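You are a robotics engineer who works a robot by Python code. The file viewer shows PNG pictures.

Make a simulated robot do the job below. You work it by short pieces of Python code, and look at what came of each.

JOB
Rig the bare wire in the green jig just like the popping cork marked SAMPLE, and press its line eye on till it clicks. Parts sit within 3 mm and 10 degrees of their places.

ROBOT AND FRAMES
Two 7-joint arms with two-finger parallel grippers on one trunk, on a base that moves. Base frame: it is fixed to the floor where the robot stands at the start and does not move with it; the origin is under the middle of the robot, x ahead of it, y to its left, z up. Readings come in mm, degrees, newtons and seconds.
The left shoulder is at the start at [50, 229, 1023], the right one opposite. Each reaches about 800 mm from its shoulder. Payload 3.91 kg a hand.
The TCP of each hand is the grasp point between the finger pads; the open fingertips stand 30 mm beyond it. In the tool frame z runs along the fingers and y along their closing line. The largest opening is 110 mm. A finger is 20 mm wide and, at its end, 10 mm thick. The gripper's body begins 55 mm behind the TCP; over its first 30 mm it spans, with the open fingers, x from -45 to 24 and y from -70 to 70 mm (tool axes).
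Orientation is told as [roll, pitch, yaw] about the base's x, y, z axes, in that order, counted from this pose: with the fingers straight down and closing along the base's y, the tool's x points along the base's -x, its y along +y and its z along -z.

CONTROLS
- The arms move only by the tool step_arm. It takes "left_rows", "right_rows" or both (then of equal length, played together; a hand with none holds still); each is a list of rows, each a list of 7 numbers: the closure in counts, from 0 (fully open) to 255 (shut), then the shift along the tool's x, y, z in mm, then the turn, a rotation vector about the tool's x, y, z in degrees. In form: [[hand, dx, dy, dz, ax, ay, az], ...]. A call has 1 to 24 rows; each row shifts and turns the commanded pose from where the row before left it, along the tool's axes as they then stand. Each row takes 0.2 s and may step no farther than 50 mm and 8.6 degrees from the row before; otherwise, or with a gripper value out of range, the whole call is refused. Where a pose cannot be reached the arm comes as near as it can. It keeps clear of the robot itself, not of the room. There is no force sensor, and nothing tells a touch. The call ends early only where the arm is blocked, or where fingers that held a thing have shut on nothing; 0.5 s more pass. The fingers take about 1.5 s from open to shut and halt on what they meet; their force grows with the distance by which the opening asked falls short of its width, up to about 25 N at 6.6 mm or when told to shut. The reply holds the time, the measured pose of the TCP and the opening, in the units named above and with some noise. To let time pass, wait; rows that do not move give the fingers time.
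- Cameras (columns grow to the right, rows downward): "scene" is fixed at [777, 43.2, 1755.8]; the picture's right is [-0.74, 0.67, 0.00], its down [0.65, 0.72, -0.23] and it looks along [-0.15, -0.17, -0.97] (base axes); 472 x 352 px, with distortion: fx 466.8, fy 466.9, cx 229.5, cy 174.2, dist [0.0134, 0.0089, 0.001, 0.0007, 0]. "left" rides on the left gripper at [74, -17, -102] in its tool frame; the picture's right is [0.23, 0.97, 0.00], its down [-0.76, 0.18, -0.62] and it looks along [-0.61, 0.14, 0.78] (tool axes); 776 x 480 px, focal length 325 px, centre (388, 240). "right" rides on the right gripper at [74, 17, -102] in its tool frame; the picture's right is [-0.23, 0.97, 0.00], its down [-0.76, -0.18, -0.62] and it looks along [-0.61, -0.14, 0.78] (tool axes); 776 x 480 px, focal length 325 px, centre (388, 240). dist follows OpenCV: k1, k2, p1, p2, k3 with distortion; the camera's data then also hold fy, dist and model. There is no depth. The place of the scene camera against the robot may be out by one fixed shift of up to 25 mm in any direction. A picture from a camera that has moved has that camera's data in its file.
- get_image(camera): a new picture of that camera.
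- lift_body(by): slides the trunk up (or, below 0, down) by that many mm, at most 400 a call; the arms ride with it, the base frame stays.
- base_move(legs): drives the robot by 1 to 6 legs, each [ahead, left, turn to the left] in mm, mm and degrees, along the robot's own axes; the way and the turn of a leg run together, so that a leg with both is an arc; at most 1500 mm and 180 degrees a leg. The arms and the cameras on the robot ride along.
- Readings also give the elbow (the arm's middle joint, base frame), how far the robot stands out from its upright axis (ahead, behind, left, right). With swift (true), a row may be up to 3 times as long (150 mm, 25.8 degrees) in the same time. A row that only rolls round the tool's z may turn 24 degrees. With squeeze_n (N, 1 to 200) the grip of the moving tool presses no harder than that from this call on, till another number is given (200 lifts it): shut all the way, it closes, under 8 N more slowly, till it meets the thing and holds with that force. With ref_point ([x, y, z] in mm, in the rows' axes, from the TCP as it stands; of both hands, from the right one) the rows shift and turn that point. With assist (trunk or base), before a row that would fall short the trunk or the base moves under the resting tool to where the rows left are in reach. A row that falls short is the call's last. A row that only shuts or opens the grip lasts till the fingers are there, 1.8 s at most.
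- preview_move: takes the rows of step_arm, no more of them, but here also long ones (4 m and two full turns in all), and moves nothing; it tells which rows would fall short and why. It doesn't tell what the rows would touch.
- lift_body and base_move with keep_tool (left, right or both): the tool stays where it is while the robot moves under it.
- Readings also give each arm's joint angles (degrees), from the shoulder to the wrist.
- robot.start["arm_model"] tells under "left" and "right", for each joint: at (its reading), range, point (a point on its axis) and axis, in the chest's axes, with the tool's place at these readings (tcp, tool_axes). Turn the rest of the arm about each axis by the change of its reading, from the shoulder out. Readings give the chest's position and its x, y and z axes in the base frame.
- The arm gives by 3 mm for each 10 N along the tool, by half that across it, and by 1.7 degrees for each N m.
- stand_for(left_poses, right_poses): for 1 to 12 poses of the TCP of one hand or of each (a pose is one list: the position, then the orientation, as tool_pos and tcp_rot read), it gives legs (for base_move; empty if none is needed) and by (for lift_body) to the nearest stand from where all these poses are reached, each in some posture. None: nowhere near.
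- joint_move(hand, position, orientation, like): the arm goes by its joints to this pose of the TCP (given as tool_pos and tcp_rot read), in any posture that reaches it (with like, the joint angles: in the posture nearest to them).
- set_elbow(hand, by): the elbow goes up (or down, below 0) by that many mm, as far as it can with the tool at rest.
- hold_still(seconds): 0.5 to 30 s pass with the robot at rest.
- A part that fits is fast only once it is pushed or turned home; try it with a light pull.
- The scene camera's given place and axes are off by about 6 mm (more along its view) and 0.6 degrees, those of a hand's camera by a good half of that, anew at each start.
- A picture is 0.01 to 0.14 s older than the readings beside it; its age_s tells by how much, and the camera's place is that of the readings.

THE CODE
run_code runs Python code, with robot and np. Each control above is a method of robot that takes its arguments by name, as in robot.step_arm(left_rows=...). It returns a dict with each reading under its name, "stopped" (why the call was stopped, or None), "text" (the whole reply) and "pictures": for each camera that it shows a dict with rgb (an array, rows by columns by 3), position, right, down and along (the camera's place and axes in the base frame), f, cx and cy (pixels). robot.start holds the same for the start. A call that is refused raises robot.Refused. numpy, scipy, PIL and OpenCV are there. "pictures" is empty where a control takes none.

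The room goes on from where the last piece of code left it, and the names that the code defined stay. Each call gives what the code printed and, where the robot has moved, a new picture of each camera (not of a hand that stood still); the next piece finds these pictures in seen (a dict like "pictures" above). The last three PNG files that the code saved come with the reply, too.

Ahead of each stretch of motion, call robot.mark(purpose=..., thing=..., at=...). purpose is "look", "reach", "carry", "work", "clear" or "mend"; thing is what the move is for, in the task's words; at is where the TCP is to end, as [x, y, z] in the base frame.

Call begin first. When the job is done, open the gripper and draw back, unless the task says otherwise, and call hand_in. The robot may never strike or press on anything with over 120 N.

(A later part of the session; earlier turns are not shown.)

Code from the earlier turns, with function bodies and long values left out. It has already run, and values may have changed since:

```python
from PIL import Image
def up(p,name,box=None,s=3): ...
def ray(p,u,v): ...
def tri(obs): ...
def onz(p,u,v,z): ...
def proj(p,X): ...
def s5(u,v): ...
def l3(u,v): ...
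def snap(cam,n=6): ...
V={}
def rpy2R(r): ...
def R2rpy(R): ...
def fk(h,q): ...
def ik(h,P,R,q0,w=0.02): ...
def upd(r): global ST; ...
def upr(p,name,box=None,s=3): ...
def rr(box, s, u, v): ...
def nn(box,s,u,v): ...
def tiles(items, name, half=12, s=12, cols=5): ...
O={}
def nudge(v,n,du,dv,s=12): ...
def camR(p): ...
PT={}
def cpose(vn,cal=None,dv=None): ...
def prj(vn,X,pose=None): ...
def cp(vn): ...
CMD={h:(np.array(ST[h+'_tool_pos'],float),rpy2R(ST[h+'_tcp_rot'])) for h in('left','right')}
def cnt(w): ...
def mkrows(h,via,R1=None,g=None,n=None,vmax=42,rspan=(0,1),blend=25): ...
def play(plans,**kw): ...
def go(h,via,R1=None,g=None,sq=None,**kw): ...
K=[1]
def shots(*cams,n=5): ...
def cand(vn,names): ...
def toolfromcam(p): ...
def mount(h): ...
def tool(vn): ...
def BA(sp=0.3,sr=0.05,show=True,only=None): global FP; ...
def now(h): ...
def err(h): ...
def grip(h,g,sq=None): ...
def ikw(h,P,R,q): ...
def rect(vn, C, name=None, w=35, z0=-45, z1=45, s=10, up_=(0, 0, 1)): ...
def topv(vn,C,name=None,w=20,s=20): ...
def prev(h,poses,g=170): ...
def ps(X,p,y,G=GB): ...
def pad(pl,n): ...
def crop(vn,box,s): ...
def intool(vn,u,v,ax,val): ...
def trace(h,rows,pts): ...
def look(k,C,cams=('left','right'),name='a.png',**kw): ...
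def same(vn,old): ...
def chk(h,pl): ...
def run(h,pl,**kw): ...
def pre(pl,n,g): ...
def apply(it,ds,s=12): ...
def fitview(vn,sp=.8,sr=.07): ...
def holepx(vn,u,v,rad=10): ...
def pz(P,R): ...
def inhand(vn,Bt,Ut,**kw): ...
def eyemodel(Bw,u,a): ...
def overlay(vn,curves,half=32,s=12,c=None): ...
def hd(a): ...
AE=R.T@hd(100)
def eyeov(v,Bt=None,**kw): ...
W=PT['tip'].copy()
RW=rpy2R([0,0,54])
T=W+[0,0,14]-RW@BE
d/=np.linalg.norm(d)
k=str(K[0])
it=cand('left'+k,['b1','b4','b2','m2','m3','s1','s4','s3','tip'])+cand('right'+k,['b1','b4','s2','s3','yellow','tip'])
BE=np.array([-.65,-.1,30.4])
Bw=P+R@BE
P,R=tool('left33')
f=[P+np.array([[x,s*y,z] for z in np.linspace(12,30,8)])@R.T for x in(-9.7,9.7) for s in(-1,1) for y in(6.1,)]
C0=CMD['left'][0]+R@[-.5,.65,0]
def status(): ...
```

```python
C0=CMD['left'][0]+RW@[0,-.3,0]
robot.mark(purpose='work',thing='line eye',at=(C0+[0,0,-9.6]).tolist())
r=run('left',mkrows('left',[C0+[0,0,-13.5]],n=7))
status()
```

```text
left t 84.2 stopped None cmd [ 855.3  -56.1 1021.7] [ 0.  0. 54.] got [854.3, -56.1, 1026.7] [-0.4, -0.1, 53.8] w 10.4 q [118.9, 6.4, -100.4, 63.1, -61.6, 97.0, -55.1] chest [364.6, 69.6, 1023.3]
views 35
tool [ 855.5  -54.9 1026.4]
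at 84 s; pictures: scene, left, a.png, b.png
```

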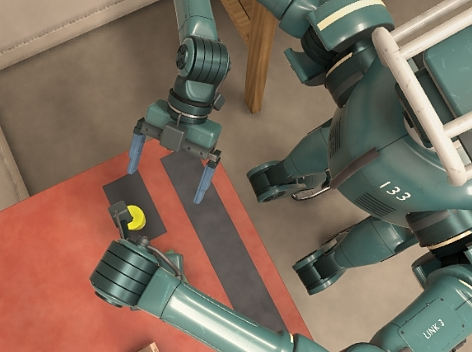

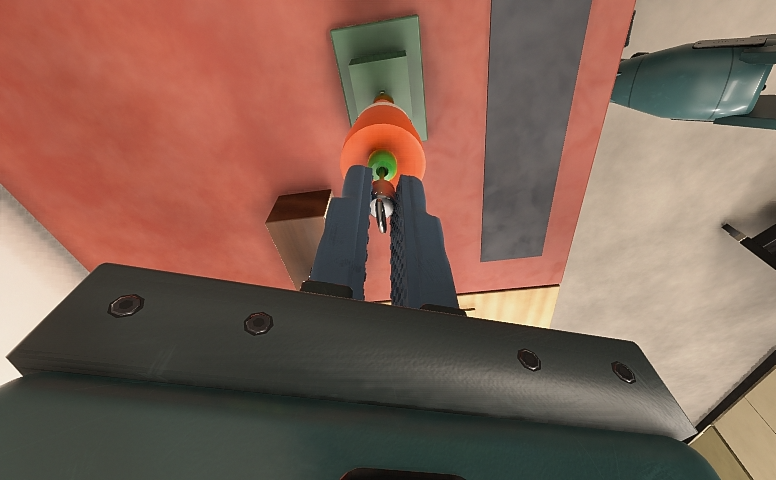

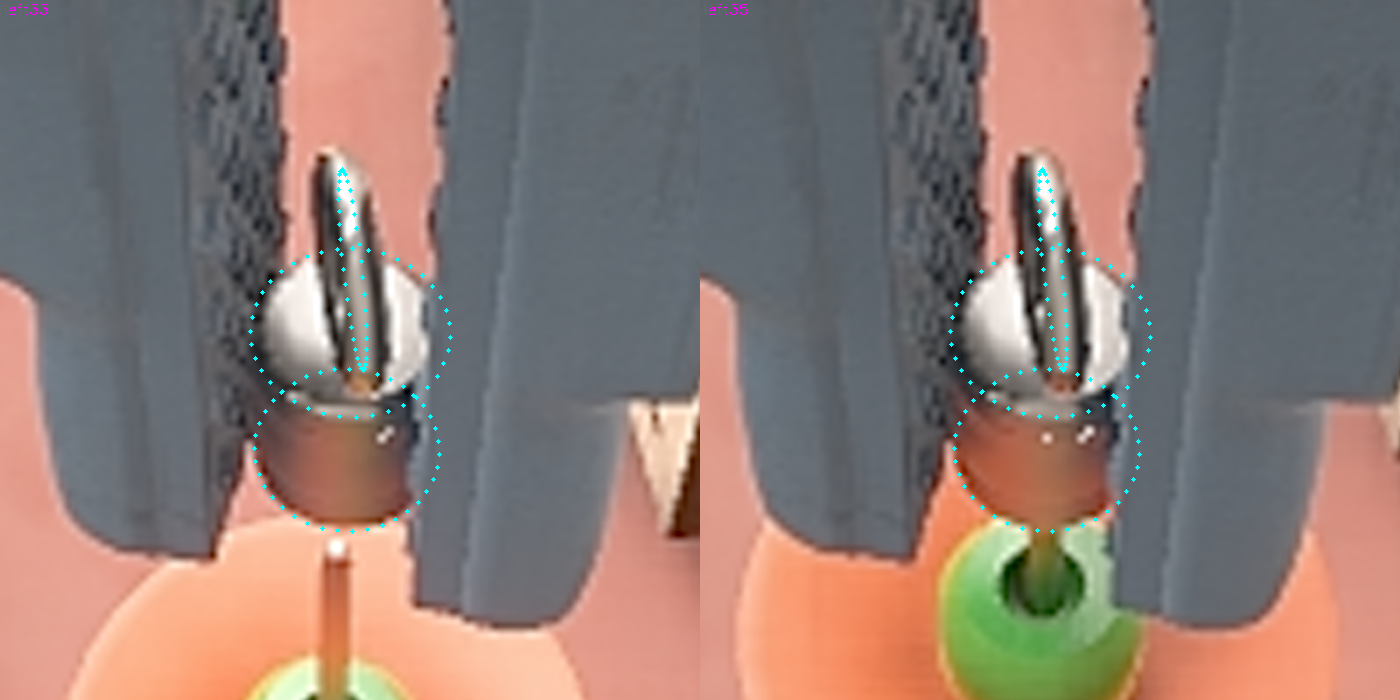

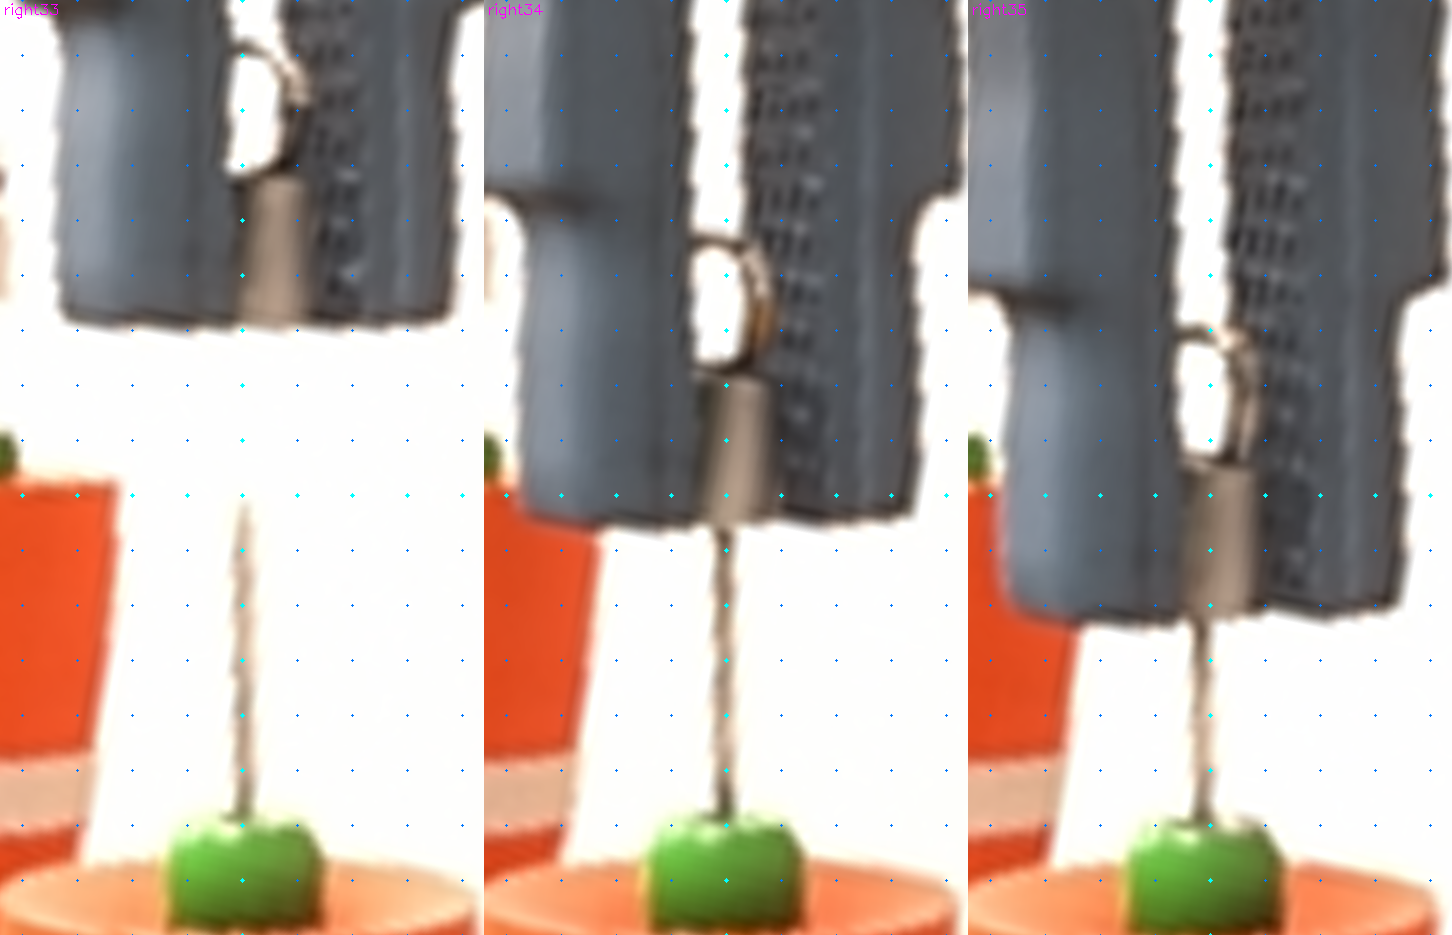

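```python
SE,res=tri([(cp('left2'),531,288.5),(cp('left6'),631.2,283),(cp('left17'),722,314.5)]);print(SE,res)
Cs=np.r_[SE[:2],1044]
Image.fromarray(np.hstack([rect('left6',Cs,w=26,z0=-55,z1=10,s=9),rect('right30',Cs,w=26,z0=-55,z1=10,s=9),rect('right35',np.r_[W[:2],1017],w=26,z0=-55,z1=10,s=9)])).save('a.png')
Cs=np.r_[SE[:2],889]
Image.fromarray(np.hstack([rect('left3',Cs,w=15,z0=-22,z1=35,s=12),rect('left2',Cs,w=15,z0=-22,z1=35,s=12),rect('left3',np.r_[856.1,-56.5,862],w=15,z0=-22,z1=35,s=12),rect('right20',np.r_[856.1,-56.5,862],w=15,z0=-22,z1=35,s=12)])).save('b.png')
```

```text
[ 992.9   72.5 1043.8] [0.3, 0.4, 0.2]
at 84 s; pictures: a.png, b.png
```

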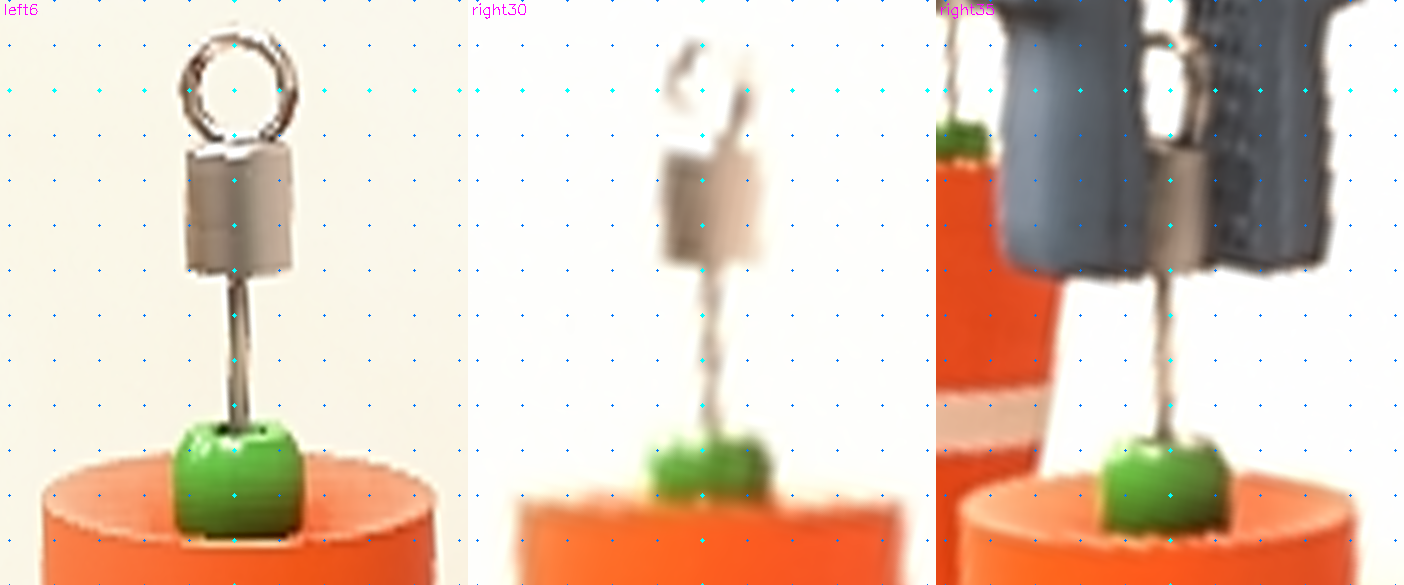

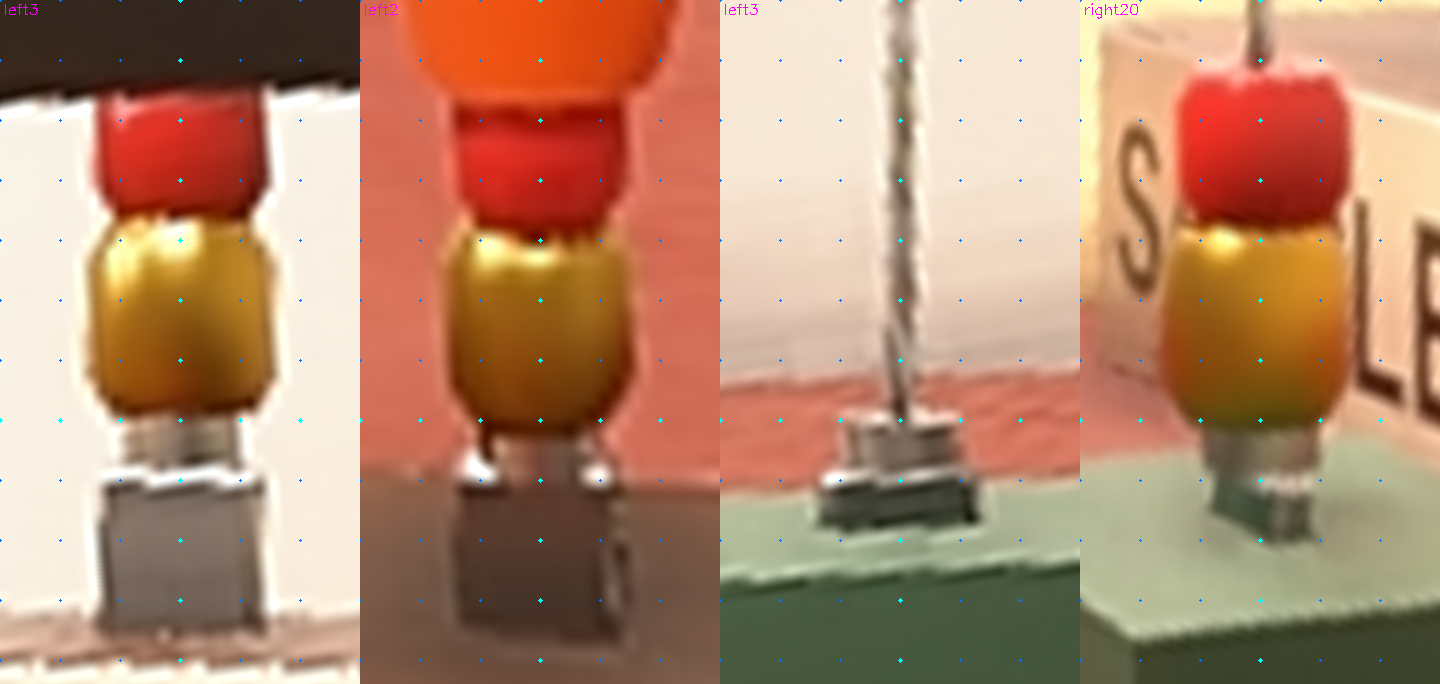

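```python
r=run('left',mkrows('left',[CMD['left'][0]+[0.2,-.4,-2.5]],n=2))
status()
```

```text
left t 84.8 stopped None cmd [ 855.5  -56.5 1019.2] [ 0.  0. 54.] got [854.6, -56.3, 1026.7] [-0.4, -0.1, 53.9] w 10.4 q [118.8, 6.4, -100.4, 63.0, -61.6, 96.9, -55.2] chest [364.4, 69.6, 1023.3]
views 36
tool [ 855.9  -55.1 1026.4]
at 85 s; pictures: scene, a.png, b.png
```

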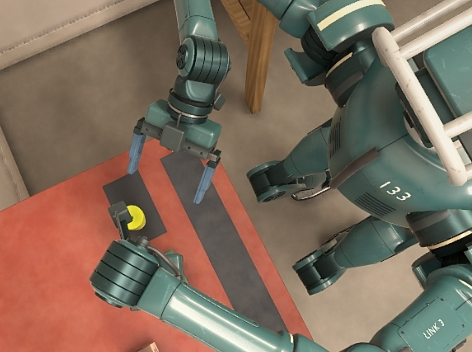

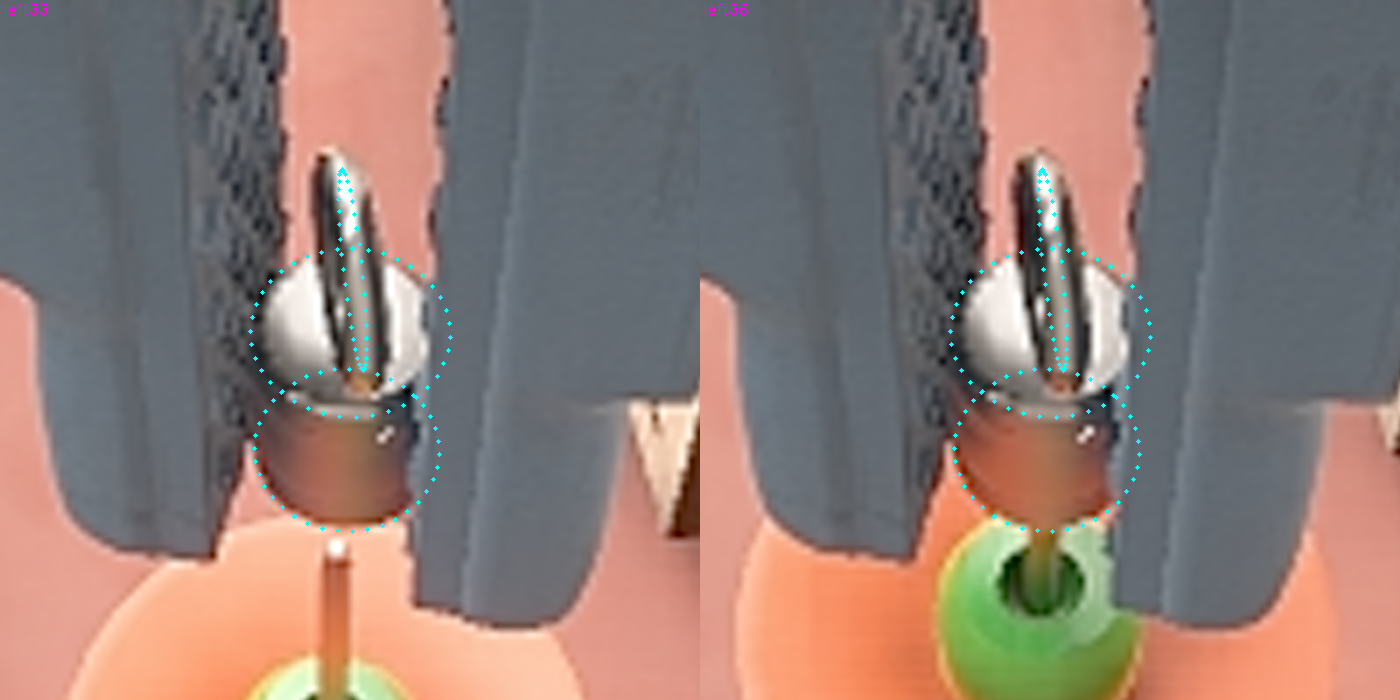

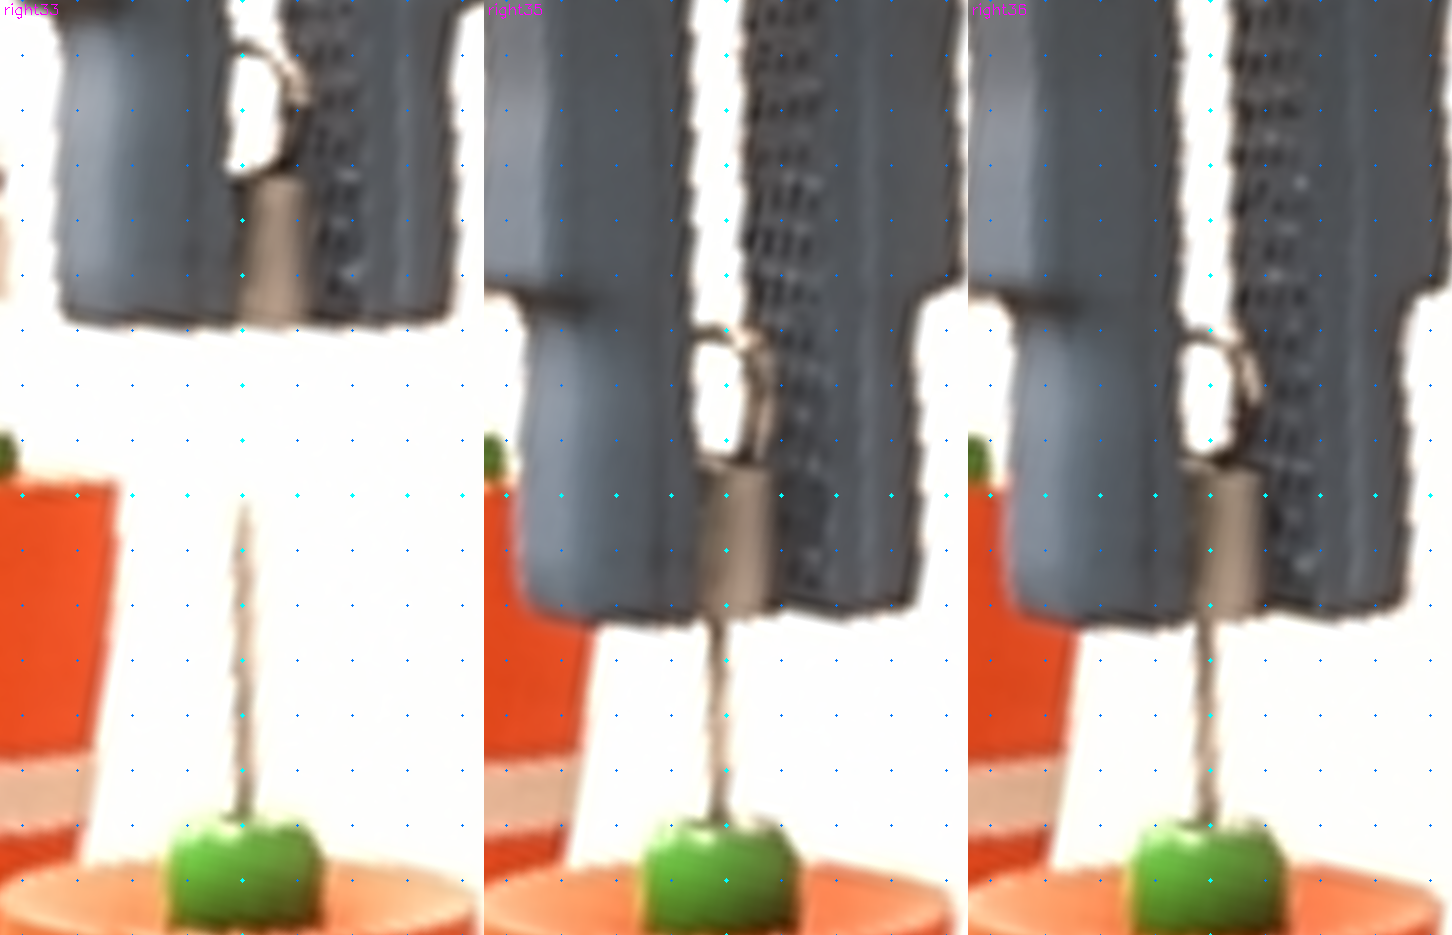

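```python
r=run('left',mkrows('left',[[855.2,-55.9,1029.6]],n=4))
status()
```

```text
left t 86.0 stopped None cmd [ 855.2  -55.9 1029.6] [ 0.  0. 54.] got [855.8, -56.6, 1028.4] [0.1, -0.1, 53.7] w 10.4 q [118.9, 6.0, -100.2, 62.3, -61.4, 97.6, -55.4] chest [366.1, 67.3, 1023.8]
views 37
tool [ 855.4  -56.1 1029.1]
at 86 s; pictures: scene, a.png, b.png
```

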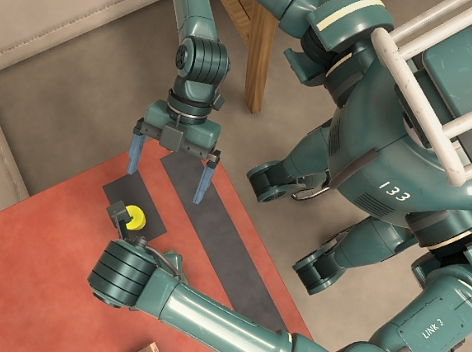

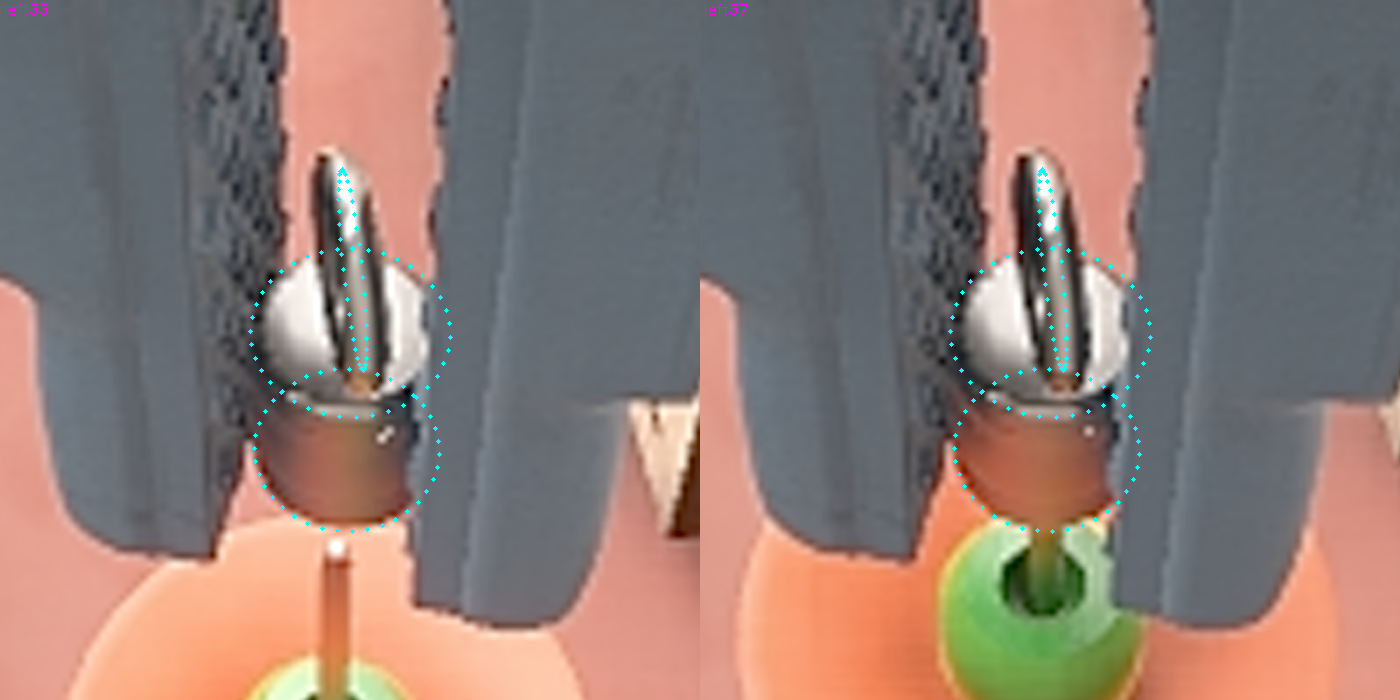

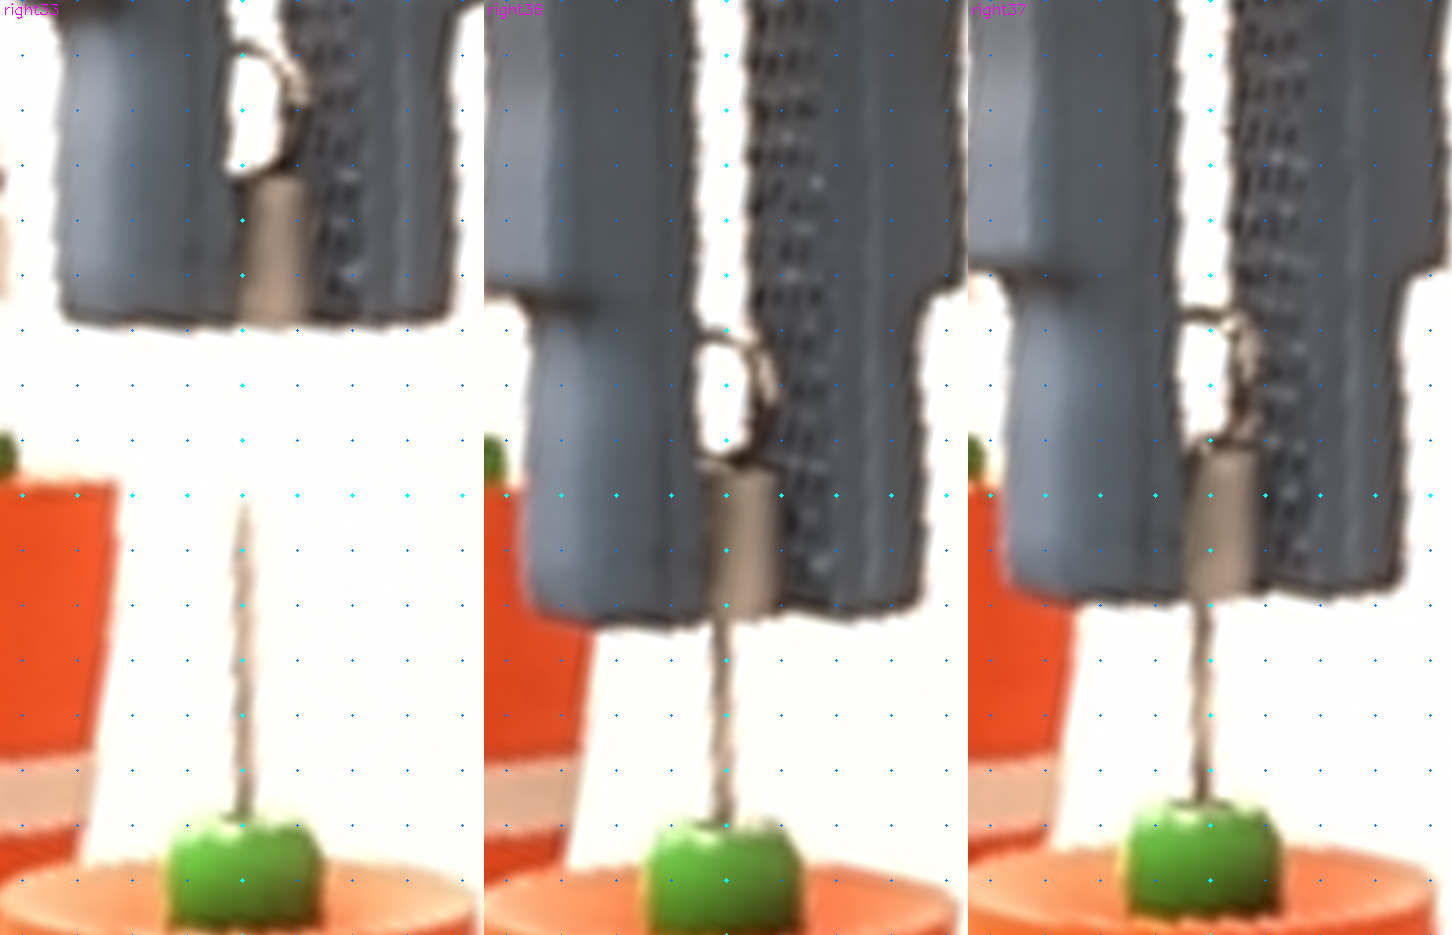

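```python
r=run('left',mkrows('left',[[855.3,-56.1,1026.2]],n=2))
P=CMD['left'][0];T=np.array([715,95,1080.])
robot.mark(purpose='clear',thing='line eye',at=T.tolist())
pl=pre(mkrows('left',[P+[0,0,52],T],None,0,n=10,blend=18),1,cnt(40))
r=run('left',pl)
shots('left','right','scene');k=str(K[0]);same('right'+k,'right33')
Image.fromarray(np.hstack([rect('left6',np.r_[SE[:2],889.3],w=30,z0=-15,z1=170,s=6),rect('right'+k,[856,-56.4,862.1],w=30,z0=-15,z1=170,s=6),rect('right33',[856,-56.4,862.1],w=30,z0=-15,z1=170,s=6)])).save('a.png')
topv('scene'+k,[856,-56.4,1017],'b.png',w=30,s=12)
Image.fromarray(np.hstack([crop(v,(90,130,300,352),3) for v in('scene0','scene'+k)])).save('c.png')
```

```text
left t 86.6 stopped None cmd [ 855.3  -56.1 1026.2] [ 0.  0. 54.] got [855.2, -56.5, 1026.8] [0.0, -0.1, 53.7] w 10.4 q [118.8, 6.1, -100.3, 62.5, -61.6, 97.4, -55.3] chest [365.9, 67.4, 1024.0]
left t 89.6 stopped None cmd [ 715.   95. 1080.] [ 0.  0. 54.] got [713.5, 95.6, 1079.5] [-0.1, -0.1, 53.7] w 109.9 q [133.3, 36.5, -92.3, 108.7, -49.2, 100.5, -35.6] chest [366.0, 67.3, 1024.3]
views 38
at 90 s; pictures: scene, left, a.png, b.png, c.png
```

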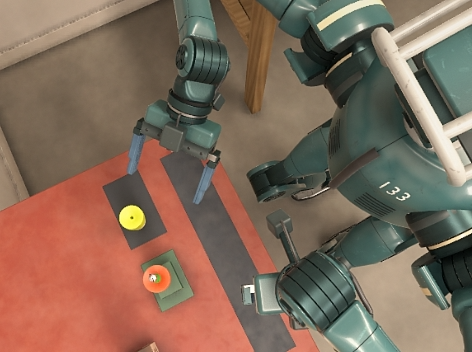

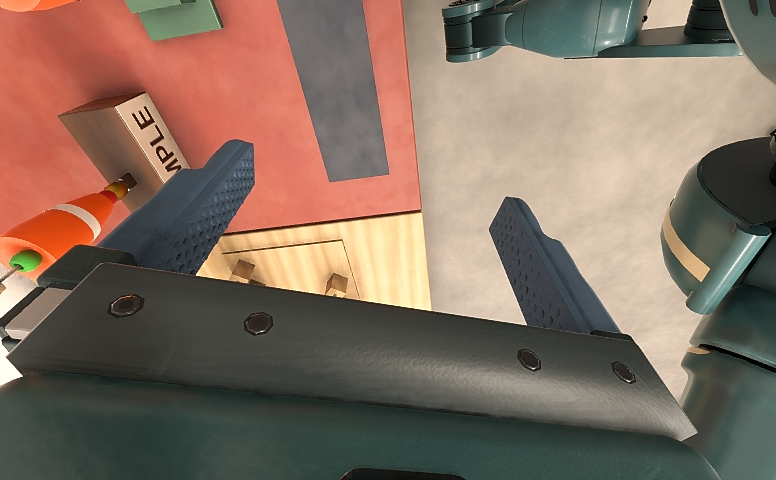

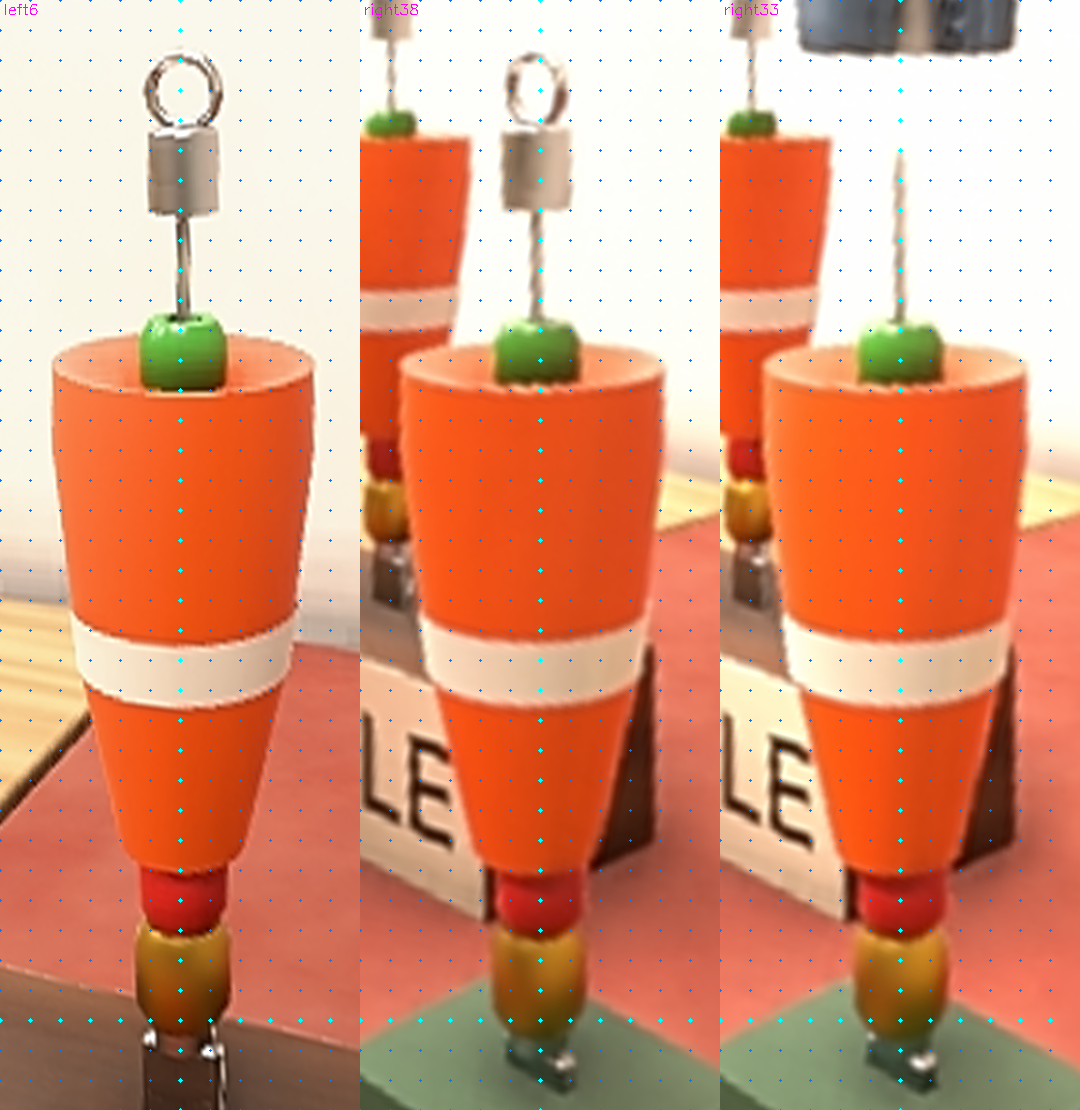

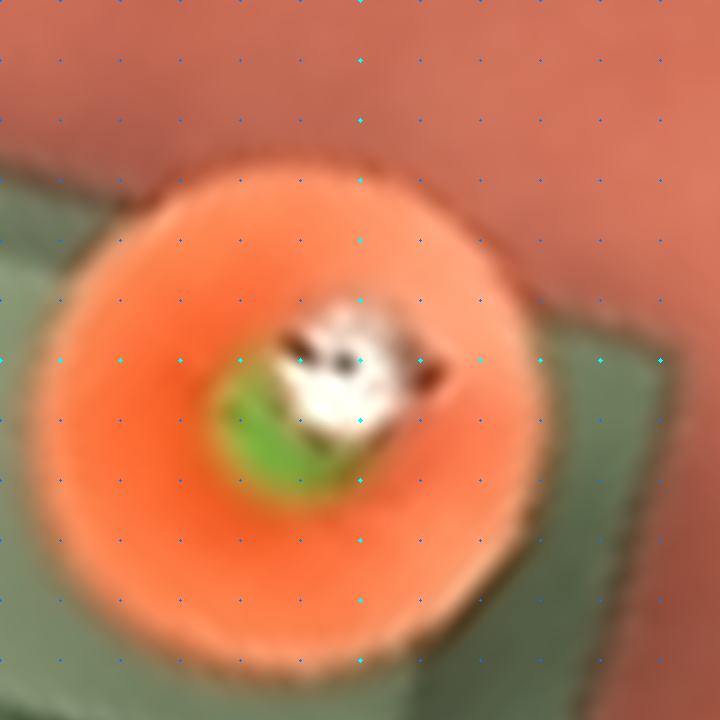

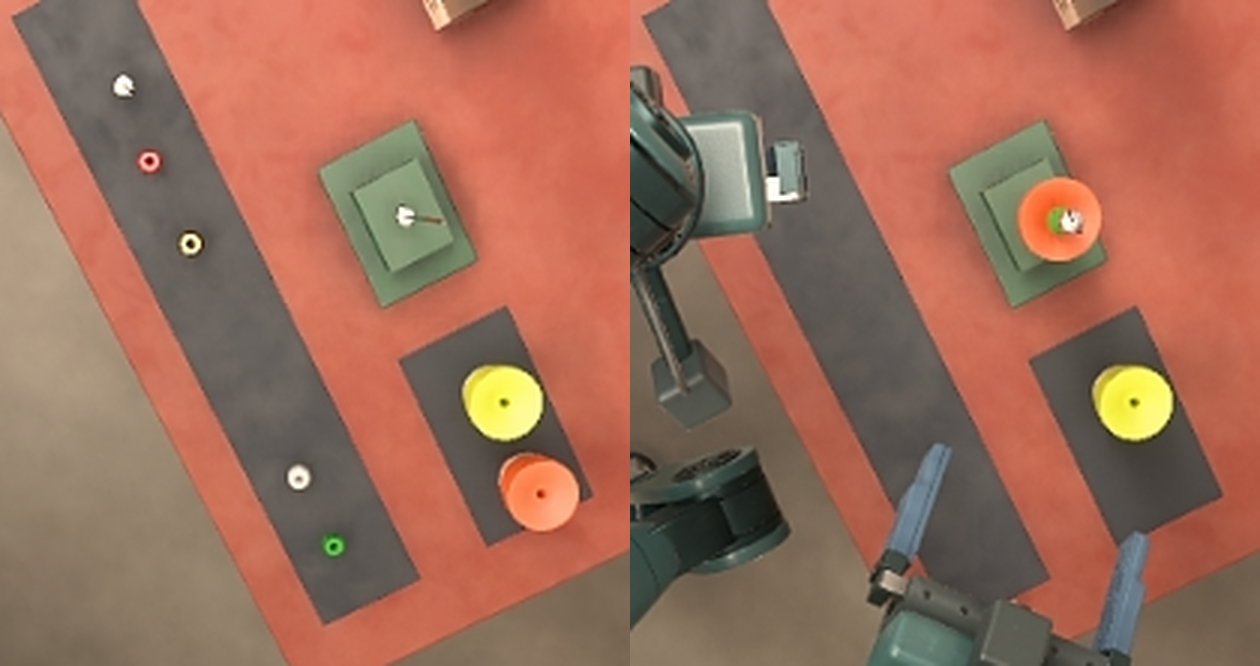

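Request:
hand_in()

```text
Handed in.
```

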